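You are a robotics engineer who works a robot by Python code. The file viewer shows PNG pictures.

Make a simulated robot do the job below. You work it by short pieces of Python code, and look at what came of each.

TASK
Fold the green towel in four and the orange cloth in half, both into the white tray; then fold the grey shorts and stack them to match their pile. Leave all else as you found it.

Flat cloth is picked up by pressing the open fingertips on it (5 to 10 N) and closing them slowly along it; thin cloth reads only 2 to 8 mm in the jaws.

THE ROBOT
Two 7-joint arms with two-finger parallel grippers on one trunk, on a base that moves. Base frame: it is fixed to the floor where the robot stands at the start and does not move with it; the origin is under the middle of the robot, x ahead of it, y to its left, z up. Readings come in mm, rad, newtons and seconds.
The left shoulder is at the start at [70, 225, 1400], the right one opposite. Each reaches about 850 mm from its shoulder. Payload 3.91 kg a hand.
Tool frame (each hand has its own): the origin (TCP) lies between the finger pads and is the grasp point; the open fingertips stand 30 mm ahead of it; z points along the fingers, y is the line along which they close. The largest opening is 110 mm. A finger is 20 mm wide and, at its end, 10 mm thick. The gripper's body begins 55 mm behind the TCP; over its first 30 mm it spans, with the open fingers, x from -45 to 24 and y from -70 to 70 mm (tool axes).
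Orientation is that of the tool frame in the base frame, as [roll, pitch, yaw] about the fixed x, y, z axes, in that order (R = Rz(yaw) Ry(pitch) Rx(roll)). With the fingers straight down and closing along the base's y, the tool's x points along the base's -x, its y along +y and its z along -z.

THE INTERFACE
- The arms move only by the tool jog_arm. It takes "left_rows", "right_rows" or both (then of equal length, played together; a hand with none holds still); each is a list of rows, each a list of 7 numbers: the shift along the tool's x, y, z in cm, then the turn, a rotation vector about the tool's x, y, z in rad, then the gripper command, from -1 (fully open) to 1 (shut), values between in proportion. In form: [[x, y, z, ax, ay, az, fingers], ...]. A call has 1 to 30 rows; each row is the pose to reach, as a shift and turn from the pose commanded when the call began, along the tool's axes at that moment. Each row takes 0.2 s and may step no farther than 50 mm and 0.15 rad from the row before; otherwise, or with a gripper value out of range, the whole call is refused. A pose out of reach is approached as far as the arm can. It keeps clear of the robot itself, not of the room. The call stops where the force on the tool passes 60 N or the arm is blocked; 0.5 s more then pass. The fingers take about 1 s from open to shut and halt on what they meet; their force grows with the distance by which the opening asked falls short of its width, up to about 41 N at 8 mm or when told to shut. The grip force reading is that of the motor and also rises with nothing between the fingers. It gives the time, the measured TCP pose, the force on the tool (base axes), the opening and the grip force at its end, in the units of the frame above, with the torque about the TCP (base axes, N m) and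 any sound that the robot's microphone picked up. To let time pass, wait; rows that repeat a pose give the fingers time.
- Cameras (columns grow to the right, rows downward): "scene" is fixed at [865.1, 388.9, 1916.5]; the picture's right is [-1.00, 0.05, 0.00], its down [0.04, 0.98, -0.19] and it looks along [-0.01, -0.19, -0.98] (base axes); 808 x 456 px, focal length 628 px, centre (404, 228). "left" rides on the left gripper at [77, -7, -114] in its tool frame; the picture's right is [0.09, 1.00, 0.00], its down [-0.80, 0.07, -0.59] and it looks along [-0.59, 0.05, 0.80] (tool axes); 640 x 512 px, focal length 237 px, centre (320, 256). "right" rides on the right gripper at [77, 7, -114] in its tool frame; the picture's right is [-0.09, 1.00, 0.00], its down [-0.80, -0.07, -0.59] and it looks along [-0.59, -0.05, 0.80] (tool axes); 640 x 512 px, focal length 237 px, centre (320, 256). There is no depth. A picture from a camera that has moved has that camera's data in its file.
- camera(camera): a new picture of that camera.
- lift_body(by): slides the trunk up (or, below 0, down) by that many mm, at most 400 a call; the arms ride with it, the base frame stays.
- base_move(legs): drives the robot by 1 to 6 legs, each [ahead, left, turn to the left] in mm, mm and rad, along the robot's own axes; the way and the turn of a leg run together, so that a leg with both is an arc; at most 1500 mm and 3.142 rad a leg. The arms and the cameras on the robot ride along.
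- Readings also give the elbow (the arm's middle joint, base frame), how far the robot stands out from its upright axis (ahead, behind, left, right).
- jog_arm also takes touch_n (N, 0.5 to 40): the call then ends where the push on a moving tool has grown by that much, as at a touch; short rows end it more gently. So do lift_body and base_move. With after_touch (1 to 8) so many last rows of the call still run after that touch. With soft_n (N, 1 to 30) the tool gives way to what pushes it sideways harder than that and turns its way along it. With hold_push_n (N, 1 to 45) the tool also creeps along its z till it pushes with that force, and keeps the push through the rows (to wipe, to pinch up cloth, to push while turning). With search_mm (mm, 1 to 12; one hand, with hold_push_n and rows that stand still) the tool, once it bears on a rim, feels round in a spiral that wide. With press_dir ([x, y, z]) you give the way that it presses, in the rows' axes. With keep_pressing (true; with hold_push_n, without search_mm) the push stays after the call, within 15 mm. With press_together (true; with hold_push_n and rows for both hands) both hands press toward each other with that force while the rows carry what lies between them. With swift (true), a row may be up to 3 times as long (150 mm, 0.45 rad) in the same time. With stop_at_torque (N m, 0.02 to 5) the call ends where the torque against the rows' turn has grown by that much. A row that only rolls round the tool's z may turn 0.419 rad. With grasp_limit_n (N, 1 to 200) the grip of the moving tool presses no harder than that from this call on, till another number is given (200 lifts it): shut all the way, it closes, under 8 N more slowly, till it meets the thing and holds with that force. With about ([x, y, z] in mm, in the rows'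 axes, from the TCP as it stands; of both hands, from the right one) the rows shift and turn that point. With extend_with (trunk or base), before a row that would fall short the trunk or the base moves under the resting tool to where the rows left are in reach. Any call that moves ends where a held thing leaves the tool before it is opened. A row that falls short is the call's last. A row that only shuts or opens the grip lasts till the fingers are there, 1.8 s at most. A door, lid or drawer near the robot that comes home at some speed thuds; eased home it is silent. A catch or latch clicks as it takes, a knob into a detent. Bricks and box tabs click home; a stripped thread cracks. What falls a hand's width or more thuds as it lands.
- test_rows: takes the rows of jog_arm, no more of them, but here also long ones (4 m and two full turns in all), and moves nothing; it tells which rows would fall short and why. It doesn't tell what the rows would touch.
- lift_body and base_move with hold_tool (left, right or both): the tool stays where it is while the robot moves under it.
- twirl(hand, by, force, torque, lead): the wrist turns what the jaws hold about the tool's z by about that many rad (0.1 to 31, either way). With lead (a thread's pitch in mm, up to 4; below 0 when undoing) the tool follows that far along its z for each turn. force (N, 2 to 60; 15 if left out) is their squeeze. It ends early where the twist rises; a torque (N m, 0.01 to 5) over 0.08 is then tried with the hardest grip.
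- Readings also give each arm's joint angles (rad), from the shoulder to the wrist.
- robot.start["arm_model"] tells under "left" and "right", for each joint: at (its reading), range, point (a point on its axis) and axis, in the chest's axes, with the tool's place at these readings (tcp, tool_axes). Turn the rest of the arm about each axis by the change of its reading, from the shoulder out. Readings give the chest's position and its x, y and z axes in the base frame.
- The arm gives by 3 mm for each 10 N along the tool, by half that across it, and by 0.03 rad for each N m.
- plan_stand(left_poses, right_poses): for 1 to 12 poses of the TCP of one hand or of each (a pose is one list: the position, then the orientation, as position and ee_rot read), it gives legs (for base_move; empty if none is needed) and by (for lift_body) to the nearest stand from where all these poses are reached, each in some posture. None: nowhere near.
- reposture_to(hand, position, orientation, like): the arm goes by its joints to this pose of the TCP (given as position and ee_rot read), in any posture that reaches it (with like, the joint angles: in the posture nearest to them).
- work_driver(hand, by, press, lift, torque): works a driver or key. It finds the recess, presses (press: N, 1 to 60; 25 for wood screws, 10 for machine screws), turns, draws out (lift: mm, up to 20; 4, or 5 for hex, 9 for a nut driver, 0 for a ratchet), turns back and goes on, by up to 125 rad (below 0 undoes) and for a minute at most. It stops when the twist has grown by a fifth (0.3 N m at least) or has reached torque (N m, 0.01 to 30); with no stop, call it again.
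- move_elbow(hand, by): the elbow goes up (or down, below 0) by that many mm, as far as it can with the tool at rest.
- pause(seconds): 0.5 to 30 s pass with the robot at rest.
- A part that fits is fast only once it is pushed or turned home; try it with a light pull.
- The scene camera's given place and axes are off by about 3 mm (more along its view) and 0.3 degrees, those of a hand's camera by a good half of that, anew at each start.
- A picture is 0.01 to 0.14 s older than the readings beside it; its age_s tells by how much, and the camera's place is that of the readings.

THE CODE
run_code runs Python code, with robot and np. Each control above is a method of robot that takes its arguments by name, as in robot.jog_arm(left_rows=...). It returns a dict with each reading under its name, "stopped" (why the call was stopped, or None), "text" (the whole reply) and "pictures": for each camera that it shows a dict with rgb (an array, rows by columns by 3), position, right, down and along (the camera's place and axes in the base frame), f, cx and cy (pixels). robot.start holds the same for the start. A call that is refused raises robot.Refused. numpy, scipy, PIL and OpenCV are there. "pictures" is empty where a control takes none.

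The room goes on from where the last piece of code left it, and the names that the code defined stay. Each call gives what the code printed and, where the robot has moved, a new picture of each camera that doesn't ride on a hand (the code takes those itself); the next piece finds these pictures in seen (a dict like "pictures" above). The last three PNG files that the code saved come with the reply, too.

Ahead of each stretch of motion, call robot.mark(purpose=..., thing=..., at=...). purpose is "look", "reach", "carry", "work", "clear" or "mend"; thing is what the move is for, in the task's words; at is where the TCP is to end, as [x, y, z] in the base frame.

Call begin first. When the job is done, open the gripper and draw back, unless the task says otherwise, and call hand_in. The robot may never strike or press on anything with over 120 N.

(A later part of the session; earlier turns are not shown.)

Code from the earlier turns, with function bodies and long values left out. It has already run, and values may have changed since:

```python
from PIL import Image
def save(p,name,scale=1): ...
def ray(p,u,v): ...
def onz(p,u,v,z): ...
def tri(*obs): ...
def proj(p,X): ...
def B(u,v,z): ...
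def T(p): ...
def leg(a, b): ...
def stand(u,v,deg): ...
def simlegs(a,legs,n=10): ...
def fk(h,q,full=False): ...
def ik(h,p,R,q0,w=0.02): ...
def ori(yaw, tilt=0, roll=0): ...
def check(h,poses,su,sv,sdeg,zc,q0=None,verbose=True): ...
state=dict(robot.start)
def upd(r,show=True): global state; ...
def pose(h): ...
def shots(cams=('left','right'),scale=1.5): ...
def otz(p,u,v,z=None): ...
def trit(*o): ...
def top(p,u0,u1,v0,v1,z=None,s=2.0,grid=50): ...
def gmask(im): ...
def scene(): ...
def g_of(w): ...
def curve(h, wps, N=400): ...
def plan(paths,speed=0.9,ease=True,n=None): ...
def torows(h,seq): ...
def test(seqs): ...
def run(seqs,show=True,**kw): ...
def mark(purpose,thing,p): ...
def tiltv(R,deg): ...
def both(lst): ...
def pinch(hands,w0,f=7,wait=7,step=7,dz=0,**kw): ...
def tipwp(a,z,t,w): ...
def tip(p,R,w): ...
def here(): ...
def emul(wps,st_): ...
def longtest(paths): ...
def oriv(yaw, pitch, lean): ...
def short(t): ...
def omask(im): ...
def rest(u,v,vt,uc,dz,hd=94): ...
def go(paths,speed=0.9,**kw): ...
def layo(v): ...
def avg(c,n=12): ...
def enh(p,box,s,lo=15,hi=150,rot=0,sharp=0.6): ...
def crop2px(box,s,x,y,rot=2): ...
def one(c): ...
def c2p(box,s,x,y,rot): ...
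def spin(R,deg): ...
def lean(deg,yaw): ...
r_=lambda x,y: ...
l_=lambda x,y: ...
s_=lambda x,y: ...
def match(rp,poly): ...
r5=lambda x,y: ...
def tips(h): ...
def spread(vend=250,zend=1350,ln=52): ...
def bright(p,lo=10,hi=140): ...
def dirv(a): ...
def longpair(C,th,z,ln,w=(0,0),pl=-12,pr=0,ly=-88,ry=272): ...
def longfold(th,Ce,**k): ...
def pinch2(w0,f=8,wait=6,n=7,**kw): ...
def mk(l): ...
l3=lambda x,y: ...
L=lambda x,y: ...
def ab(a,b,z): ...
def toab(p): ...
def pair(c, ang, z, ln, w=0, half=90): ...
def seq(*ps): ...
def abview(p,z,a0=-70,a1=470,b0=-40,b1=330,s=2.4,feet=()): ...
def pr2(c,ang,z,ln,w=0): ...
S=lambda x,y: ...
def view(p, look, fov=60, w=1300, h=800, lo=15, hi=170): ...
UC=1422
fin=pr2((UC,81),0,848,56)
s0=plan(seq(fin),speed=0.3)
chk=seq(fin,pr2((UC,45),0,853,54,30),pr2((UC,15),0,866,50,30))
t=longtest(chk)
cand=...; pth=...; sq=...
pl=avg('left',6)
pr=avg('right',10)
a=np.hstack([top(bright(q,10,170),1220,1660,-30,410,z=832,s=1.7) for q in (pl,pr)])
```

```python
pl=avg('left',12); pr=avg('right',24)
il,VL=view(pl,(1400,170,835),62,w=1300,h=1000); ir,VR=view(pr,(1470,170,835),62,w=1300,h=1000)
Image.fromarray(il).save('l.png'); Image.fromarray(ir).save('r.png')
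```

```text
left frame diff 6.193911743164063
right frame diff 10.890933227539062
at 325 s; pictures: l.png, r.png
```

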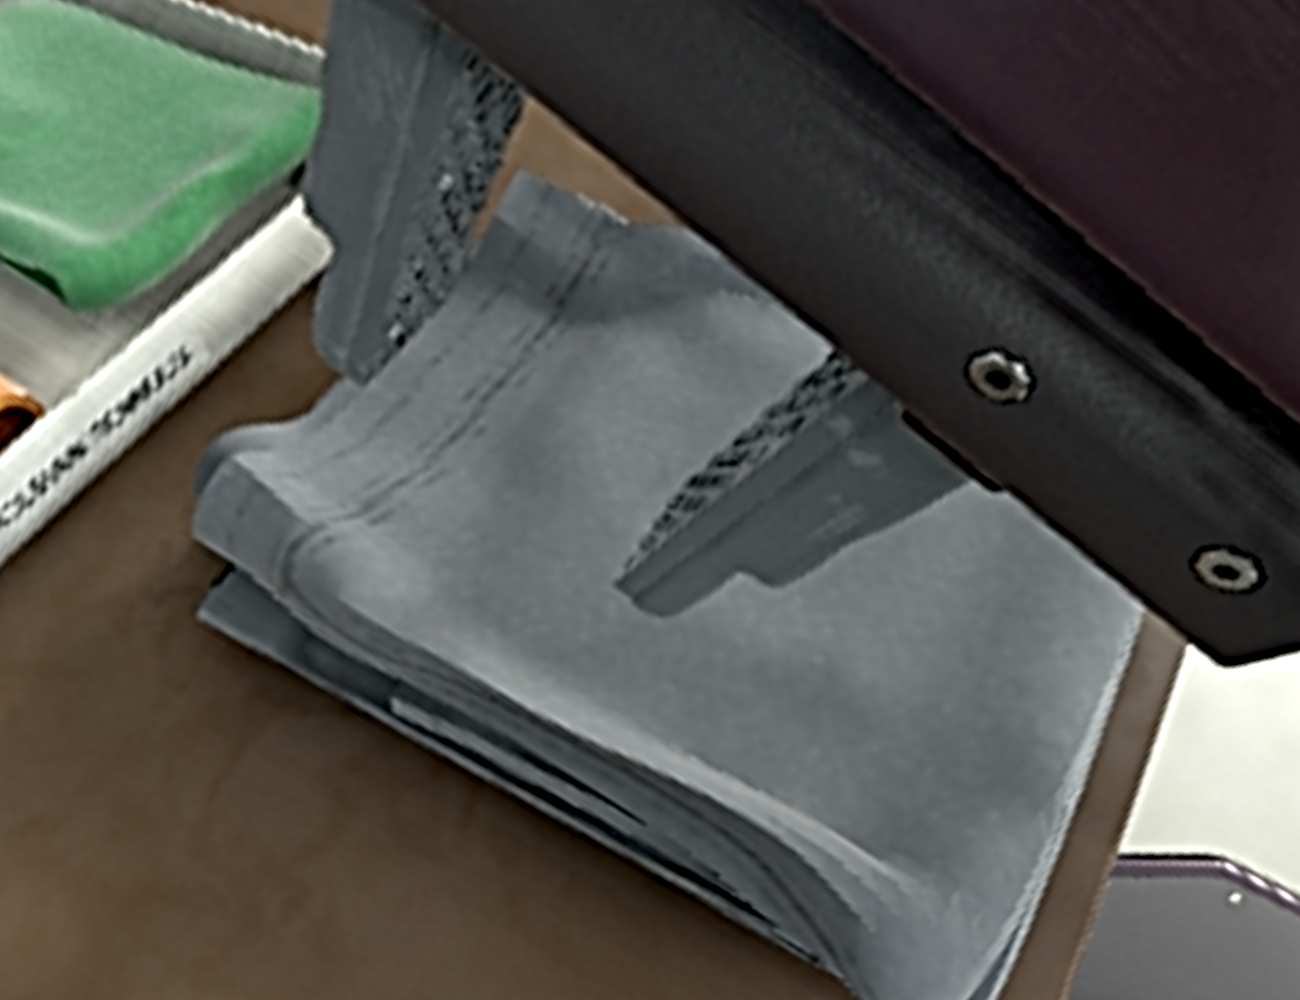

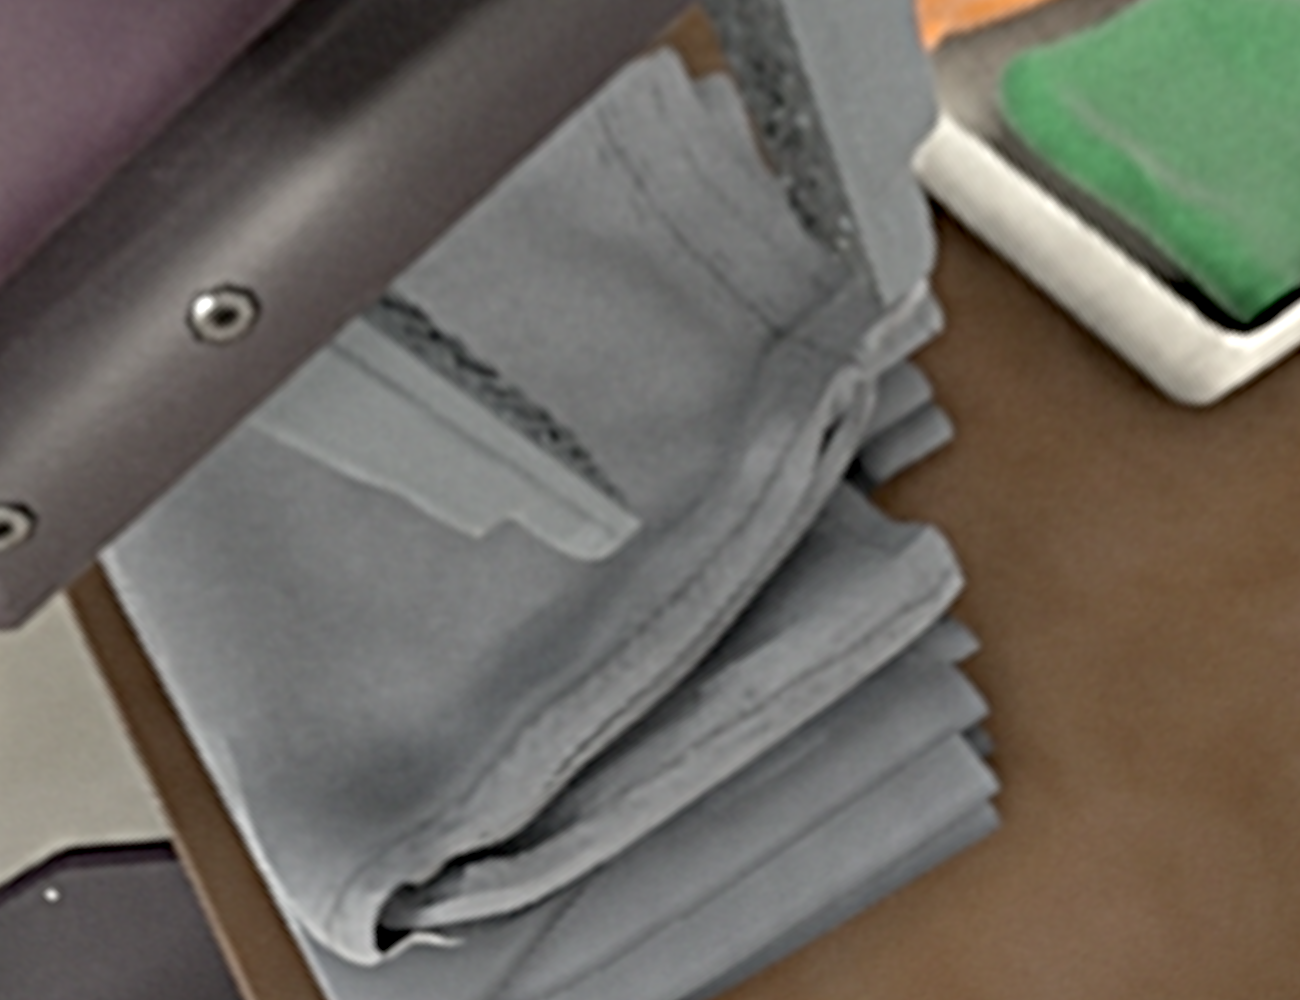

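```python
print('band left top',trit(VL(238,455),VR(665,47)))
print('band right top',trit(VL(522,172),VR(925,283)))
print('band right stitch',trit(VL(628,222),VR(858,362)))
print('pile far left',otz(*VL(197,615),823),' was (1292,305)')
print('pile legs corner',otz(*VR(987,710),820),' was (1586,242)')
print('pile near right',otz(pr,1097/2.2,272/2.2,821),' was (1573,39)')
print('pile near left',otz(pl,325/2.2,347/2.2,821),' was (1298,39)')
print('my legs: left corner',otz(*VL(392,700),832),'right lower',otz(*VR(980,650),826),'right upper',otz(*VR(950,555),845))
print('tray near-right bottom',otz(*VR(1197,405),803))
print('table edge',otz(*VL(1130,830),802),otz(*VR(170,840),802))
```

```text
band left top (array([1327.1,  274.3,  876.1]), [2.1, 2.1])
band right top (array([1476.5,  271. ,  879.7]), [1.9, 1.9])
band right stitch (array([1484.7,  234. ,  869.9]), [5.9, 5.9])
pile far left [1291.5  279.5  823. ]  was (1292,305)
pile legs corner [1584.4  217.5  820. ]  was (1586,242)
pile near right [1574.4   17.2  821. ]  was (1573,39)
pile near left [1302.2   15.2  821. ]  was (1298,39)
my legs: left corner [1297.9  201.2  832. ] right lower [1569.6  226.6  826. ] right upper [1544.5  231.3  845. ]
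tray near-right bottom [1538.3  379.3  803. ]
table edge [1387.8  -11.3  802. ] [1470.7   -8.5  802. ]
at 325 s; pictures: none, as the robot has not moved
```

```python
RLs=ori(0,20); RRs=ori(198,20)
appr={'left':[tip((1350,185,925),oriv(0,12,8),85),tip((1368,203,868),RLs,96),tip((1364,203,850),RLs,96)],
      'right':[tip((1485,182,925),oriv(192,12,-8),85),tip((1460,198,872),RRs,96),tip((1464,199,853),RRs,96)]}
strk={'left':[tip((1335,203,845),RLs,96),tip((1304,203,842),RLs,96)],'right':[tip((1492,207,847),RRs,96),tip((1520,215,843),RRs,96)]}
t=longtest({h:appr[h]+strk[h] for h in appr}); print(short(t),T(state['left_elbow']),T(state['right_elbow']))
if 'every row' in t:
    mark('reach','grey shorts',appr['left'][-1][0])
    go(appr,speed=0.65)
    print(T(state['left_elbow']),T(state['right_elbow']))
    pl=avg('left',4); pr=avg('right',6)
    Image.fromarray(enh(pl,(0,0,640,330),2.2)).save('l.png')
    Image.fromarray(enh(pr,(0,0,640,330),2.2)).save('r.png')
```

```text
left 2, 3, 4, 5  the arm would meet the robot's body; short by 32.0 | right2, 3, 4, 5  the arm would meet the robot's body; short by 31.0 [1103.9 -234.7 1072. ] [1743.8 -233.3 1069. ]
at 325 s; pictures: scene
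```

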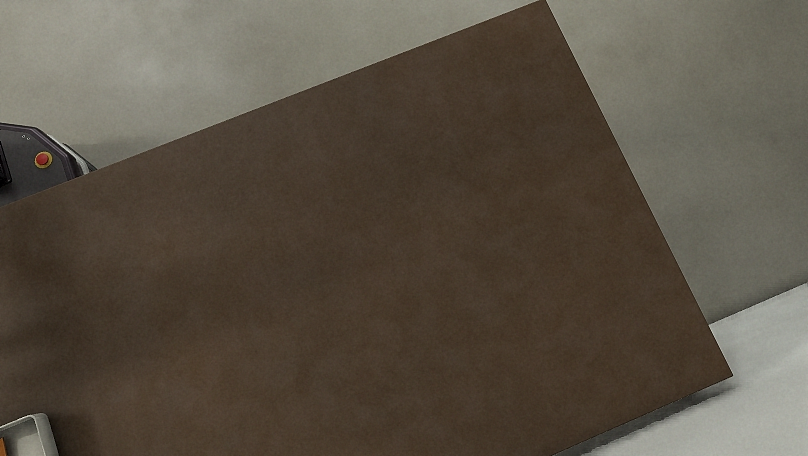

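```python
def strokes(pt,ln,w=96,yl=0,yr=198):
    RLs=oriv(yl,pt,ln); RRs=oriv(yr,pt,-ln); dz=(w/2+10)*np.sin(np.radians(ln))
    appr={'left':[tip((1350,185,930),oriv(yl,pt*.6,ln*.6+8),w*.9),tip((1368,203,868+dz),RLs,w),tip((1364,203,850+dz),RLs,w)],
      'right':[tip((1485,182,930),oriv(180+(yr-180)*.7,pt*.6,-ln*.6-8),w*.9),tip((1460,198,872+dz),RRs,w),tip((1464,199,853+dz),RRs,w)]}
    strk={'left':[tip((1335,203,845+dz),RLs,w),tip((1304,203,842+dz),RLs,w)],'right':[tip((1492,207,847+dz),RRs,w),tip((1520,215,843+dz),RRs,w)]}
    return appr,strk
for pt,ln,yl,yr in [(20,0,0,198),(10,0,0,198),(0,0,0,198),(20,8,0,198),(10,8,0,198),(10,0,0,180),(10,0,15,180),(20,0,20,170)]:
    a_,s_=strokes(pt,ln,96,yl,yr); t=longtest({h:a_[h]+s_[h] for h in a_}); print(pt,ln,yl,yr,short(t))
print(t)
```

```text
20 0 0 198 left 2, 3, 4, 5  the arm would meet the robot's body; short by 34.0 | right2, 3, 4, 5  the arm would meet the robot's body; short by 22.0
10 0 0 198 left 2, 3, 4, 5  the arm would meet the robot's body; short by 21.0 | right2, 3, 4, 5  the arm would meet the robot's body; short by 11.0
0 0 0 198 OK
20 8 0 198 left 2, 3, 4, 5  the arm would meet the robot's body; short by 40.0 | right2, 3, 4, 5  the arm would meet the robot's body; short by 39.0
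10 8 0 198 right2, 3, 4, 5  the arm would meet the robot's body; short by 29.0
10 0 0 180 left 2, 3, 4, 5  the arm would meet the robot's body; short by 21.0 | right2, 3, 4, 5  the arm would meet the robot's body; short by 11.0
10 0 15 180 left 2, 3, 4, 5  the arm would meet the robot's body; short by 7.0 | right2, 3, 4, 5  the arm would meet the robot's body; short by 11.0
20 0 20 170 left 2, 3, 4, 5  the arm would meet the robot's body; short by 45.0 | right2, 3, 4, 5  the arm would meet the robot's body; short by 43.0
left hand would fall short: row 2, 3, 4, 5 (row 2: the arm would meet the robot's body; short by 45.0 mm and 0.14 rad; another posture of the arm reaches the last pose; with extend_with the robot looks for a place from which the rows are in reach)
right hand would fall short: row 2, 3, 4, 5 (row 2: the arm would meet the robot's body; short by 43.0 mm and 0.14 rad; another posture of the arm reaches the last pose; with extend_with the robot looks for a place from which the rows are in reach)
at 325 s; pictures: scene
```

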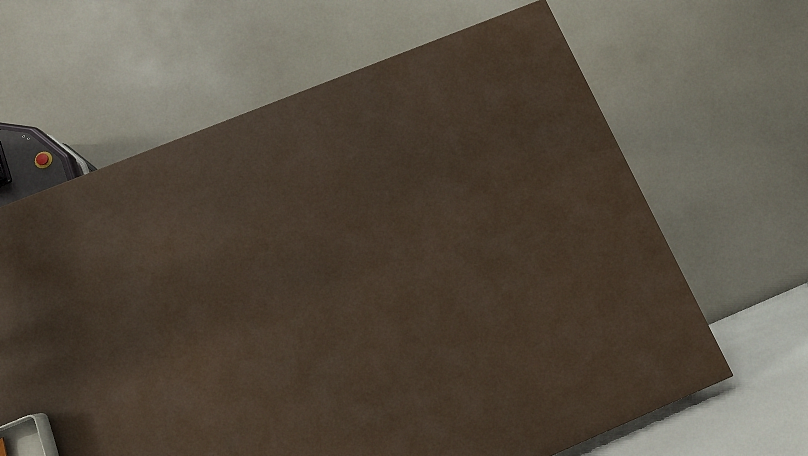

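```python
RLs=ori(0,0); RRs=ori(196,0)
appr={'left':[tip((1340,180,935),oriv(0,0,9),85),tip((1359,203,880),RLs,96),tip((1358,203,853),RLs,96)],
      'right':[tip((1495,178,935),oriv(190,0,-9),85),tip((1467,198,882),RRs,96),tip((1468,199,856),RRs,96)]}
strk={'left':[tip((1332,203,844),RLs,96),tip((1302,203,840),RLs,96)],'right':[tip((1494,206,846),RRs,96),tip((1522,214,841),RRs,96)]}
t=longtest({h:appr[h]+strk[h] for h in appr}); print(short(t))
if 'every row' in t:
    mark('reach','grey shorts',appr['left'][-1][0])
    go(appr,speed=0.6)
    print(T(state['left_elbow']),T(state['right_elbow']))
    pl=avg('left',4); pr=avg('right',6)
    Image.fromarray(enh(pl,(0,0,640,330),2.2)).save('l.png')
    Image.fromarray(enh(pr,(0,0,640,330),2.2)).save('r.png')
```

```text
OK
9 rows: every row is in reach
t=327.5 stopped=None base uv=[1426.5 -268.5] 90.1 chest z=1354
   left [1357.4  202.7  883. ] fingers [-0.  0. -1.] fwd [ 1.  0. -0.] w 95.5 gf 0.1 F [-0.9 -0.1  0.6] q [ 0.14 -0.05 -0.37  1.52 -0.02 -1.66 -1.18]
   right [1468.8  199.7  886.2] fingers [-0. -0. -1.] fwd [-0.96 -0.27  0.  ] w 95.9 gf 0.1 F [-0.2 -1.6  1.3] q [ 0.16 -0.09 -0.38  1.49 -0.2  -1.67 -1.26]
  >> ["left joints allow a turn about the tool's z of: [2.793, -1.047]", "right joints allow a turn about the tool's z of: [1.222, -1.745]"]
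[1225.9 -137.1 1060. ] [1619.3 -130.3 1063. ]
left frame diff 0.8076914469401042
right frame diff 6.80997314453125
at 328 s; pictures: scene, l.png, r.png
```

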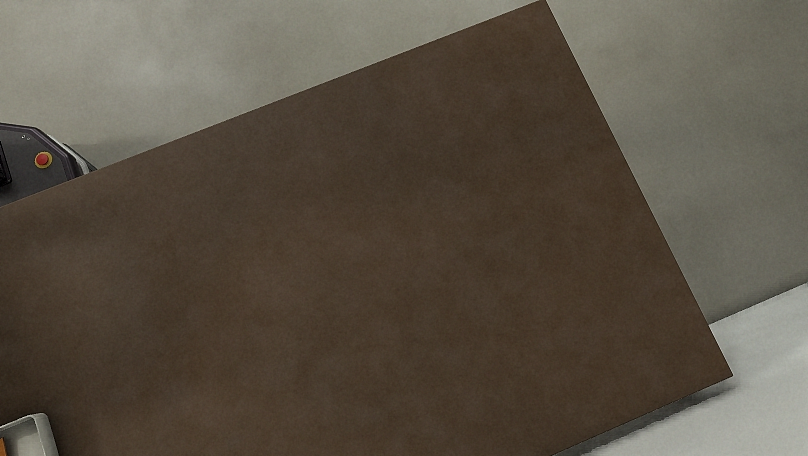

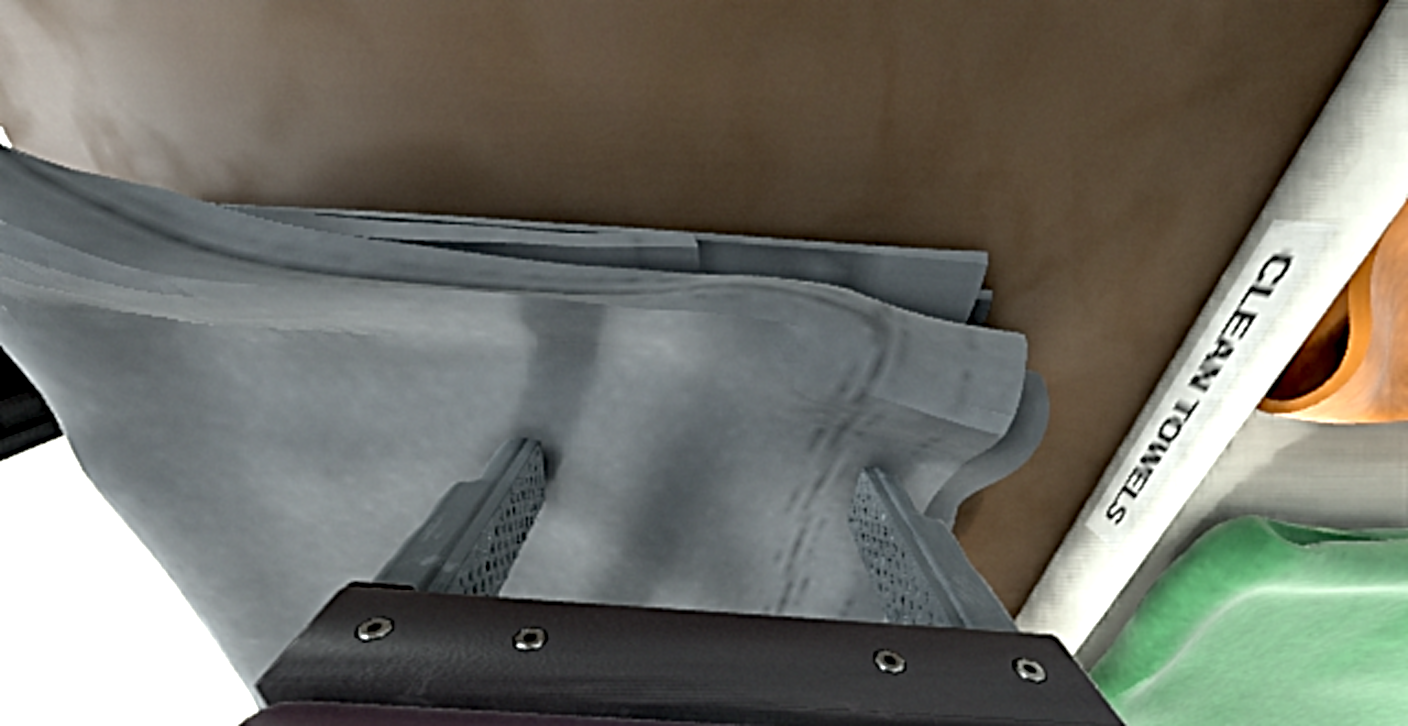

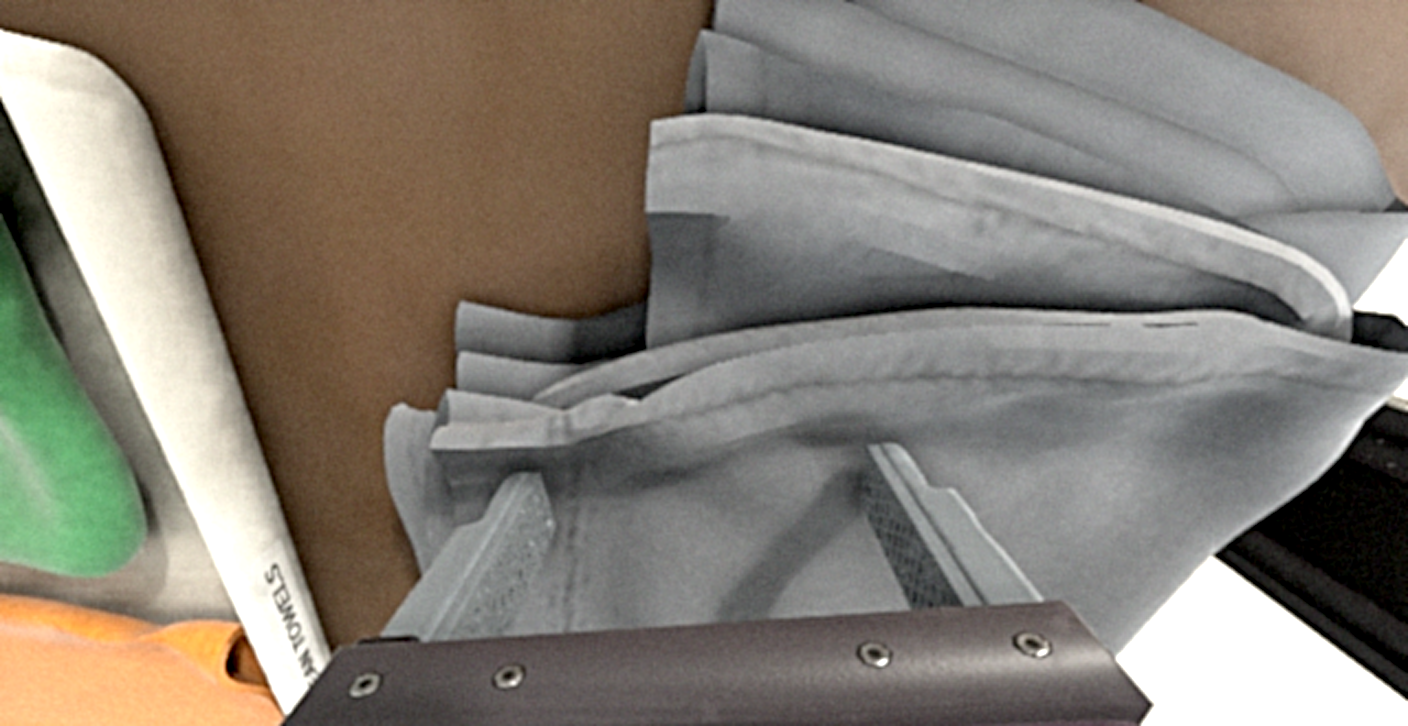

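```python
for ln in (-6,-4,-2,0):
    a,b=oriv(0,-3,ln),oriv(196,-3,-ln)
    strk={'left':[tip((1335,203,848),a,96),tip((1308,203,845),a,96)],'right':[tip((1492,206,850),b,96),tip((1518,213,846),b,96)]}
    sq=plan(strk,speed=0.2); r=test(sq)
    if 'every row' in r['text']: break
else: raise RuntimeError
print(ln)
mark('work','grey shorts',strk['left'][-1][0])
run(sq)
pl=avg('left',4); pr=avg('right',6)
Image.fromarray(enh(pl,(0,0,640,330),2.2)).save('l.png')
Image.fromarray(enh(pr,(0,0,640,330),2.2)).save('r.png')
print('pile far left',otz(pl,987/2.2,252/2.2,823))
```

```text
9 rows: every row is in reach
-6
t=329.8 stopped=None base uv=[1426.5 -268.5] 90.1 chest z=1354
   left [1309.9  205.9  874.8] fingers [-0.05 -0.1  -0.99] fwd [ 1.   -0.   -0.05] w 95.5 gf 0.0 F [ 1.  -0.2  2.5] q [ 0.18 -0.04 -0.27  1.45 -0.06 -1.74 -1.25]
   right [1515.2  215.9  875.7] fingers [ 0.08 -0.08 -0.99] fwd [-0.96 -0.28 -0.05] w 95.9 gf 0.1 F [-0.3 -0.1  1. ] q [ 0.24 -0.06 -0.31  1.38 -0.22 -1.73 -1.31]
  >> ["left joints allow a turn about the tool's z of: [2.443, -0.873]", "right joints allow a turn about the tool's z of: [1.047, -2.618]"]
left frame diff 2.3741424560546873
right frame diff 3.3349100748697915
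pile far left [1240.   272.2  823. ]
at 330 s; pictures: scene, l.png, r.png
```

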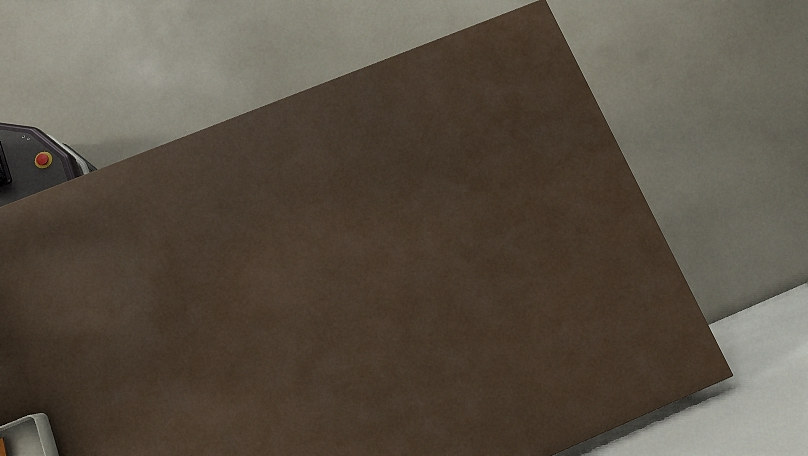

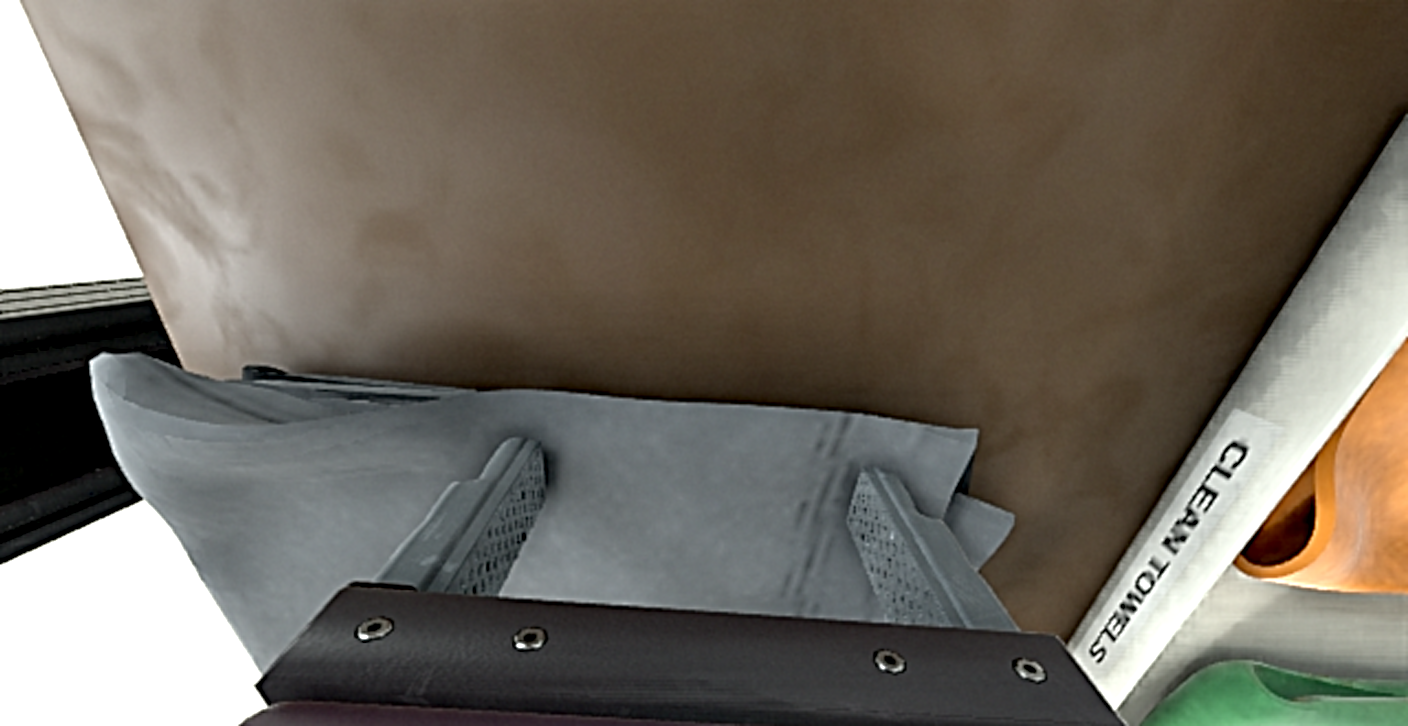

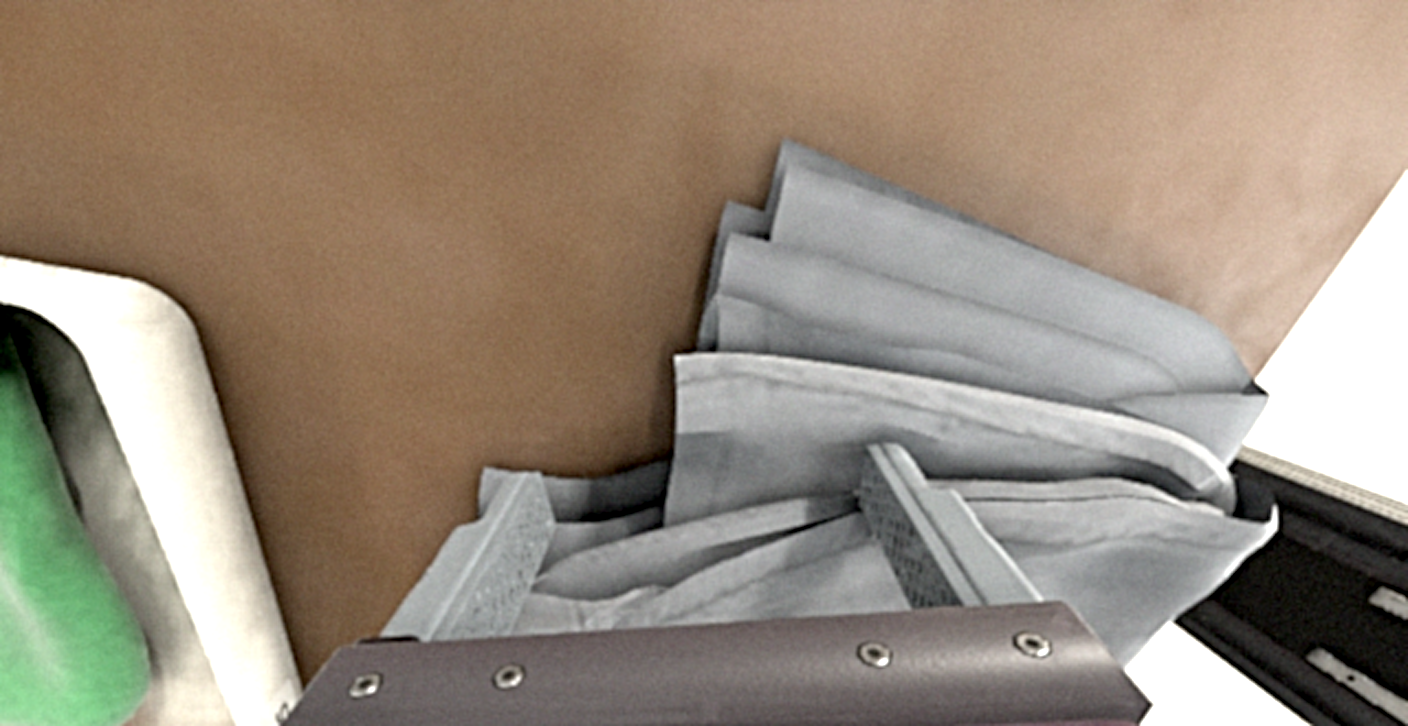

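```python
tl,tr=tips('left'),tips('right'); (_,a),(_,b)=pose('left'),pose('right')
pth={'left':[tip(tl+[0,0,35],oriv(0,-3,-2),96),tip((1300,195,945),oriv(0,0,10),104),tip((1295,165,1020),oriv(0,0,20),110)],
     'right':[tip(tr+[0,0,35],oriv(195,-3,2),96),tip((1535,200,945),oriv(188,0,-10),104),tip((1555,165,1020),oriv(180,0,-20),110)]}
mark('clear','grey shorts',pth['left'][-1][0])
go(pth,speed=0.65)
pl=avg('left',8); pr=avg('right',14)
il,VL=view(pl,(1400,160,835),66,w=1300,h=1000); ir,VR=view(pr,(1460,160,835),66,w=1300,h=1000)
Image.fromarray(il).save('l.png'); Image.fromarray(ir).save('r.png')
a=np.hstack([top(bright(q,10,170),1220,1660,-30,410,z=840,s=1.7) for q in (pl,pr)]); Image.fromarray(a).save('a.png')
print(T(pl['position']),T(pr['position']))
```

```text
8 rows: every row is in reach
t=332.0 stopped=None base uv=[1426.5 -268.5] 90.1 chest z=1354
   left [1295.2  155.4 1047.9] fingers [-0.01  0.34 -0.94] fwd [ 1.   -0.   -0.01] w 108.8 gf 0.1 F [-3.2 -1.   0.4] q [-0.07  0.16 -0.35  2.25 -0.03 -1.81 -1.16]
   right [1554.6  155.  1048.5] fingers [-0.    0.34 -0.94] fwd [-1. -0.  0.] w 109.6 gf 0.0 F [-1.3 -1.6 -0.7] q [-0.08  0.11 -0.32  2.25 -0.14 -1.81 -1.1 ]
  >> ["left joints allow a turn about the tool's z of: [2.094, -0.524]", "right joints allow a turn about the tool's z of: [0.524, -2.094]"]
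left frame diff 11.385242716471355
right frame diff 5.498305257161459
[1218.9  111.  1154.7] [1632.4  110.6 1153.6]
at 332 s; pictures: scene, l.png, r.png, a.png
```

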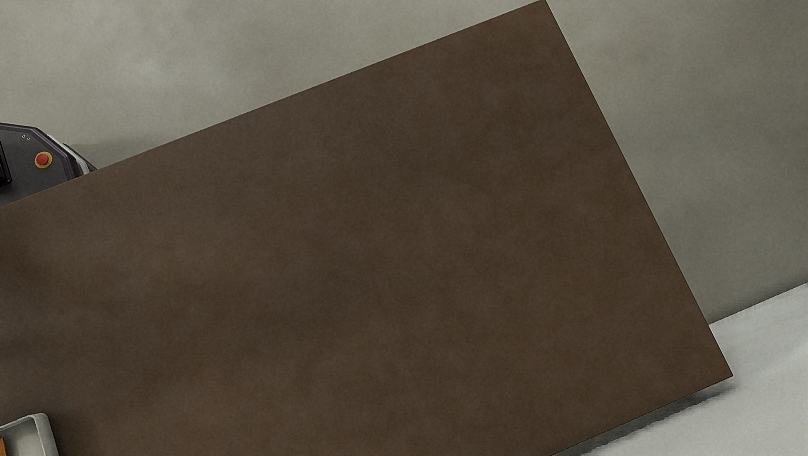

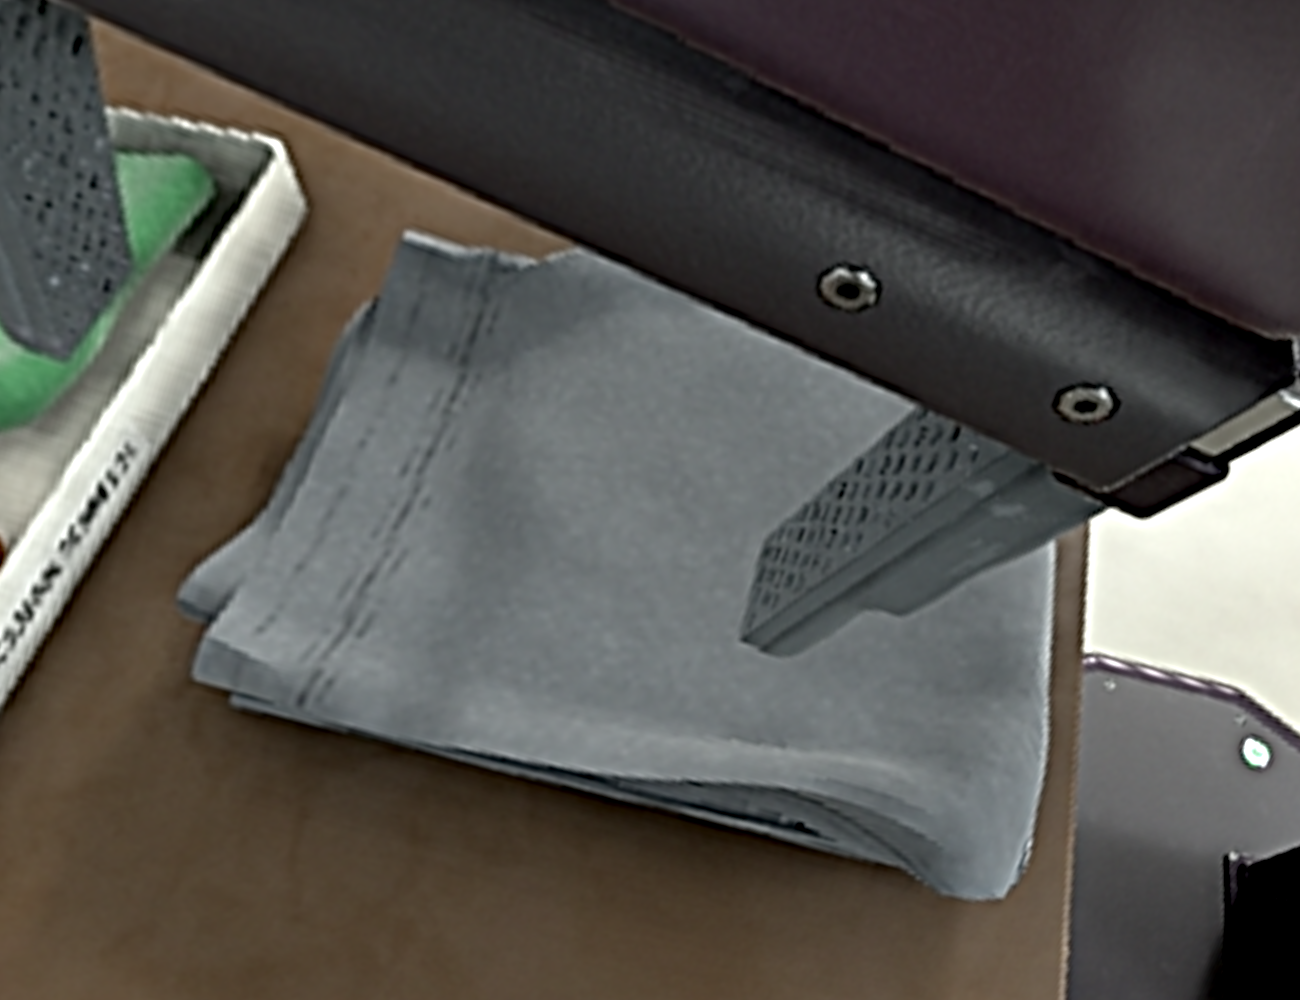

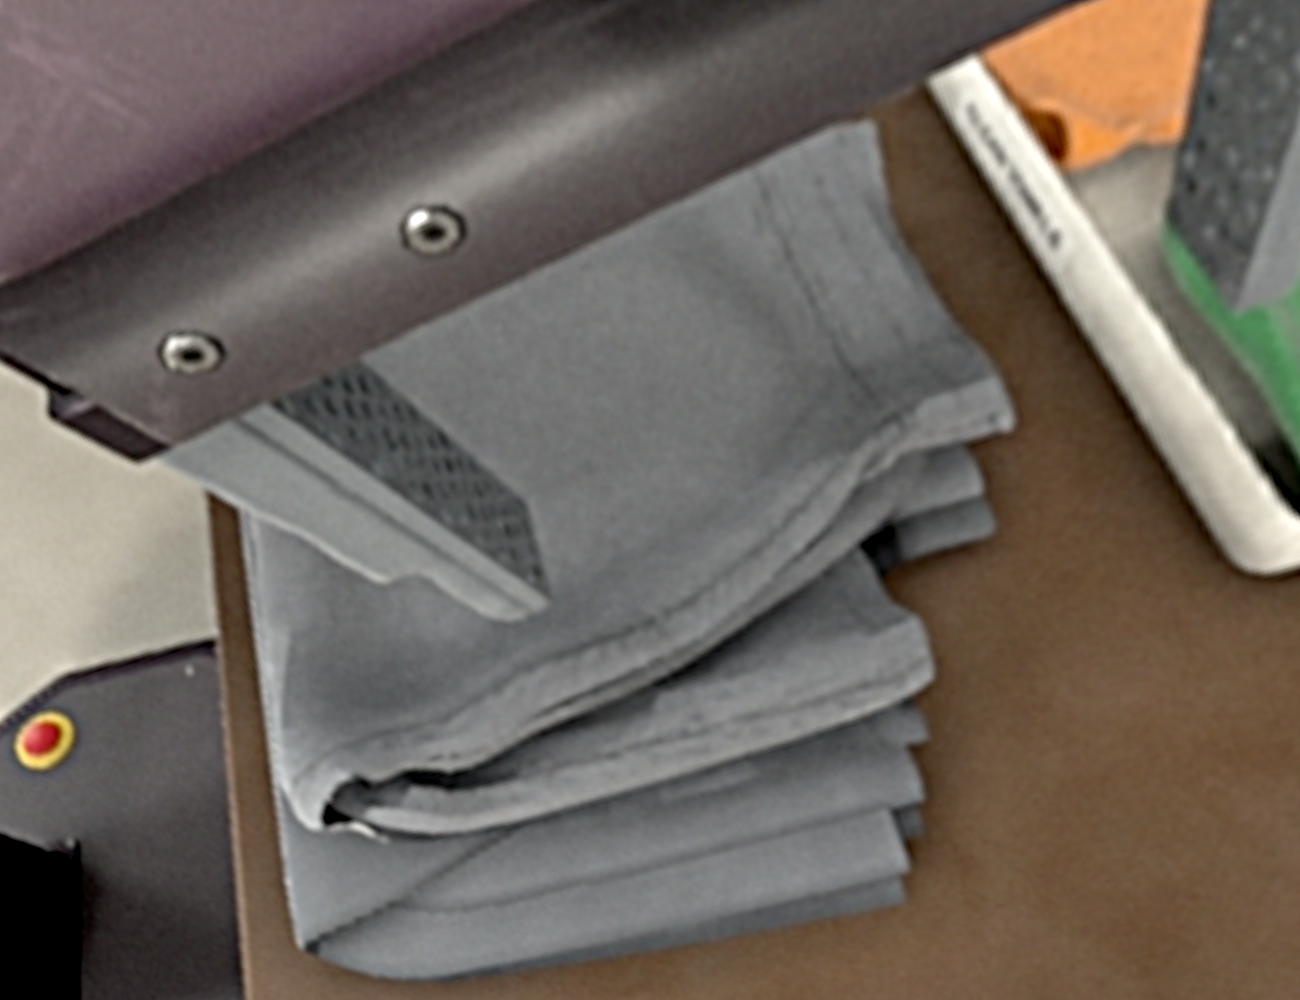

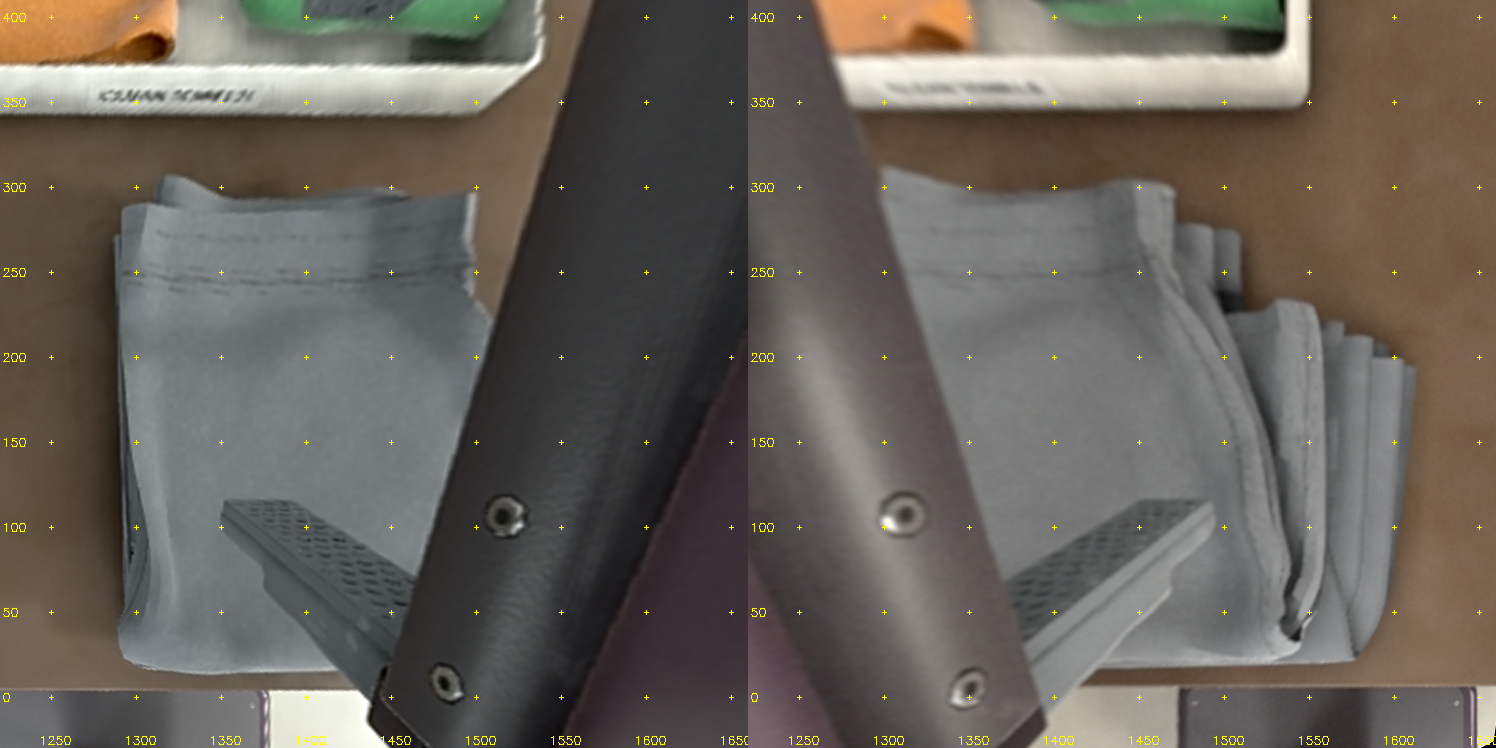

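```python
print('band right top',trit(VL(405,233),VR(1000,378)))
print('band left',otz(*VL(192,678),838))
print('pile far left',otz(*VL(232,706),823),' start (1292,305)')
print('pile legs corner',otz(*VR(922,798),820),' start (1586,242)')
print('pile near right',otz(*VR(305,950),821),' start (1573,39)')
print('tray near-right bottom',otz(*VR(1262,573),803),otz(*VL(306,205),803))
a=np.hstack([top(bright(q,10,220),1080,1620,330,740,z=815,s=1.35) for q in (pl,pr)]); Image.fromarray(a).save('a.png')
Image.fromarray(enh(pl,(0,0,640,330),2.2,hi=200)).save('l.png')
Image.fromarray(enh(pr,(0,0,640,330),2.2,hi=200)).save('r.png')
print(tips('left'),tips('right'))
```

```text
band right top (array([1469.3,  279.3,  874.4]), [3.0, 3.0])
band left [1292.3  288.3  838. ]
pile far left [1290.2  278.5  823. ]  start (1292,305)
pile legs corner [1584.3  217.2  820. ]  start (1586,242)
pile near right [1574.8   18.1  821. ]  start (1573,39)
tray near-right bottom [1539.1  383.3  803. ] [1536.2  372.1  803. ]
[1295.   165.6 1019.7] [1554.5  165.3 1020.3]
at 332 s; pictures: a.png, l.png, r.png
```

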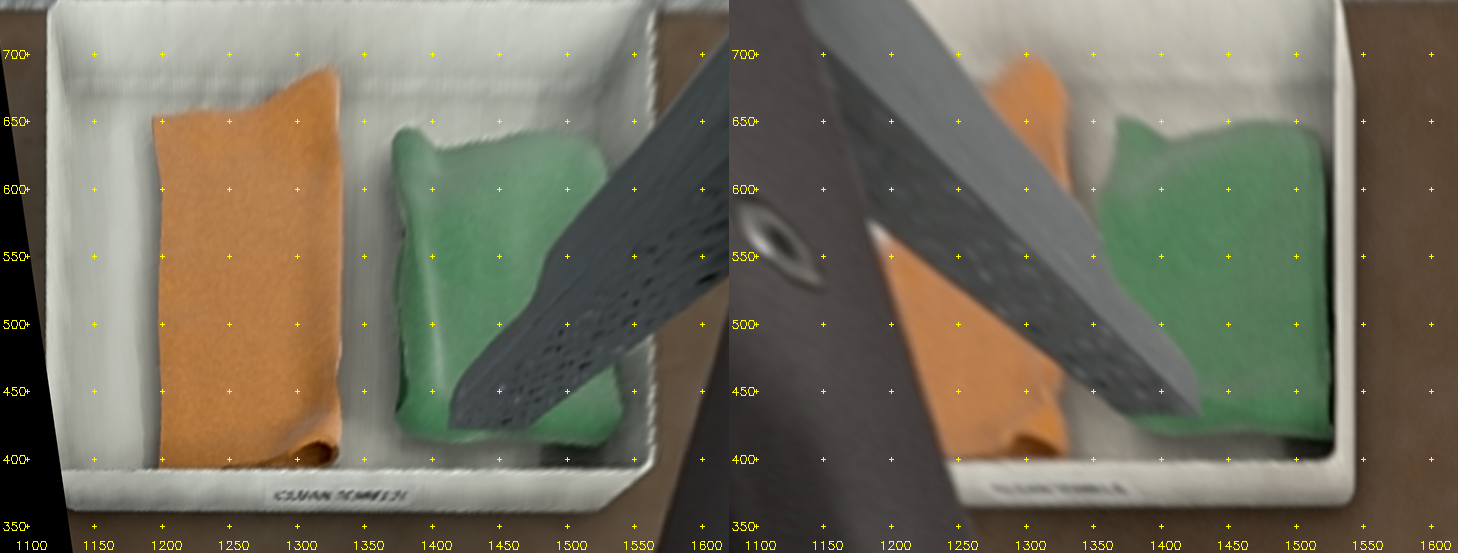

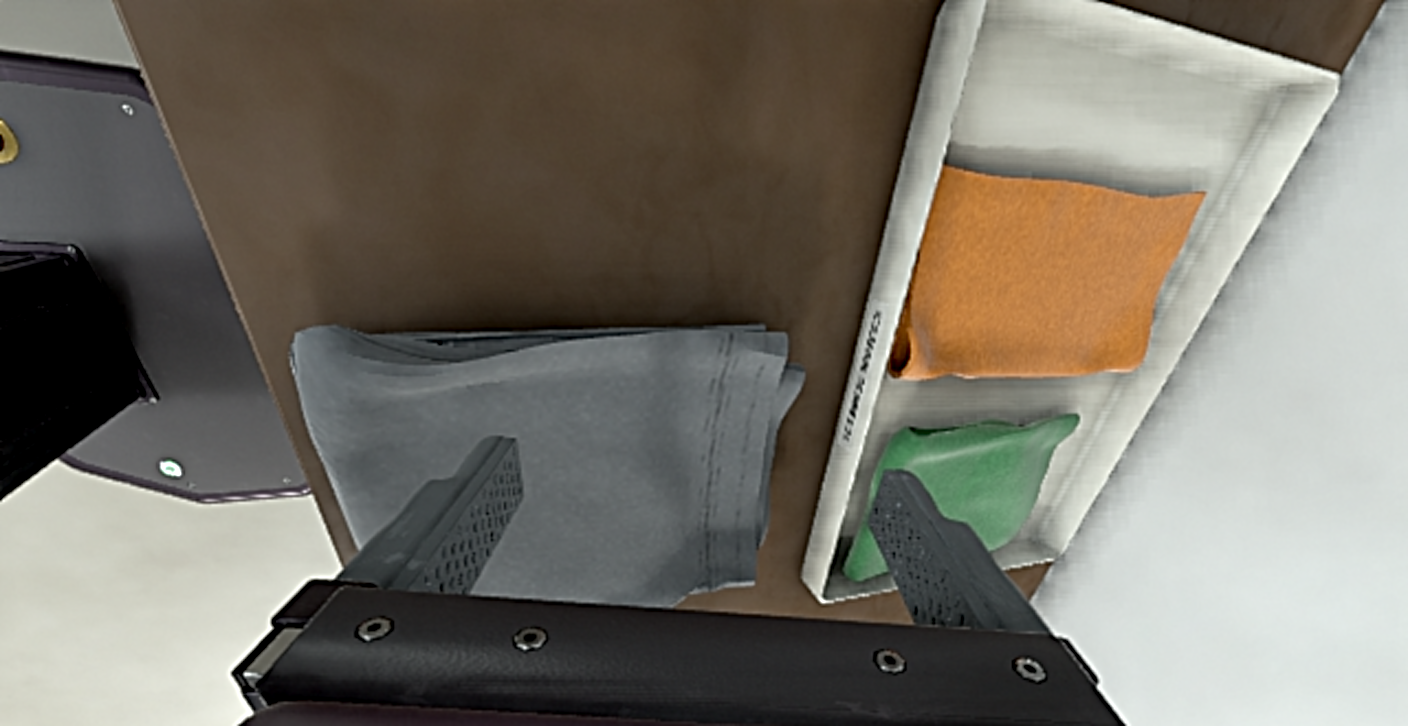

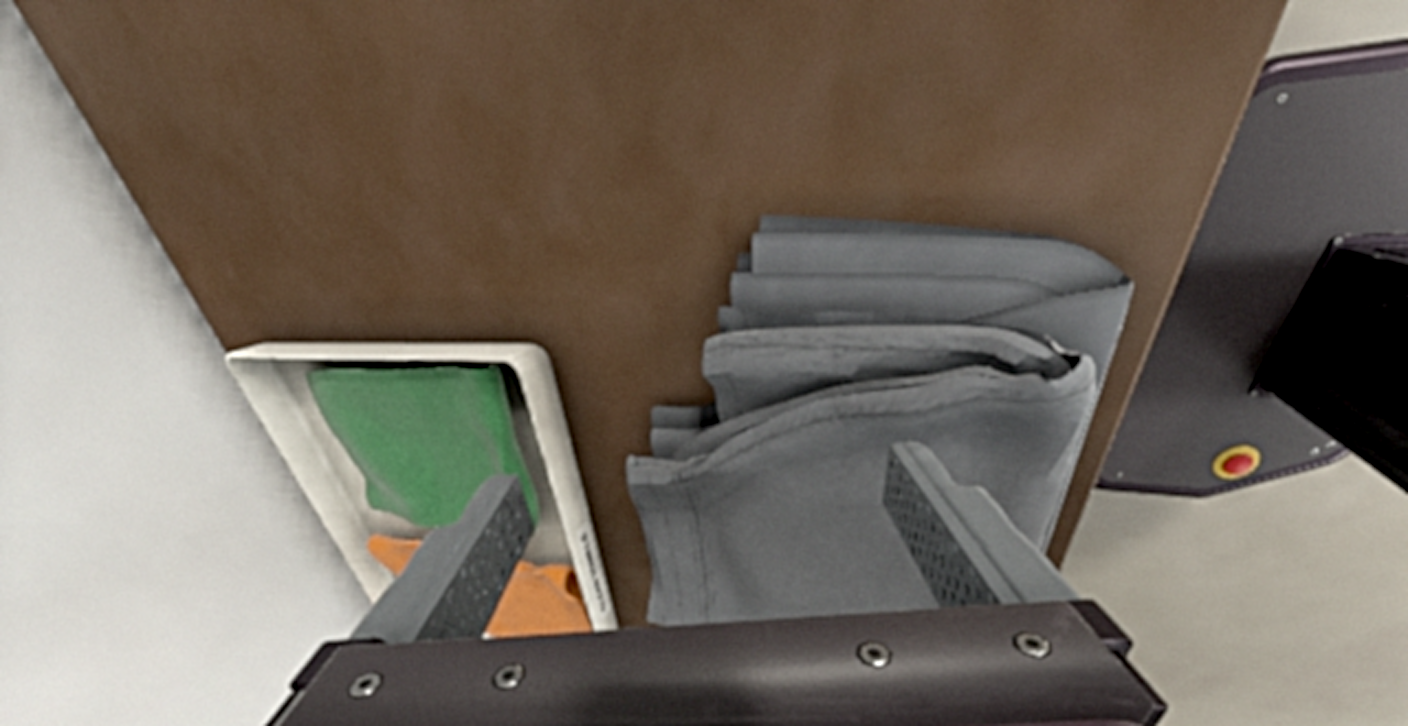

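Request:
hand_in()

```text
Handed in.
```

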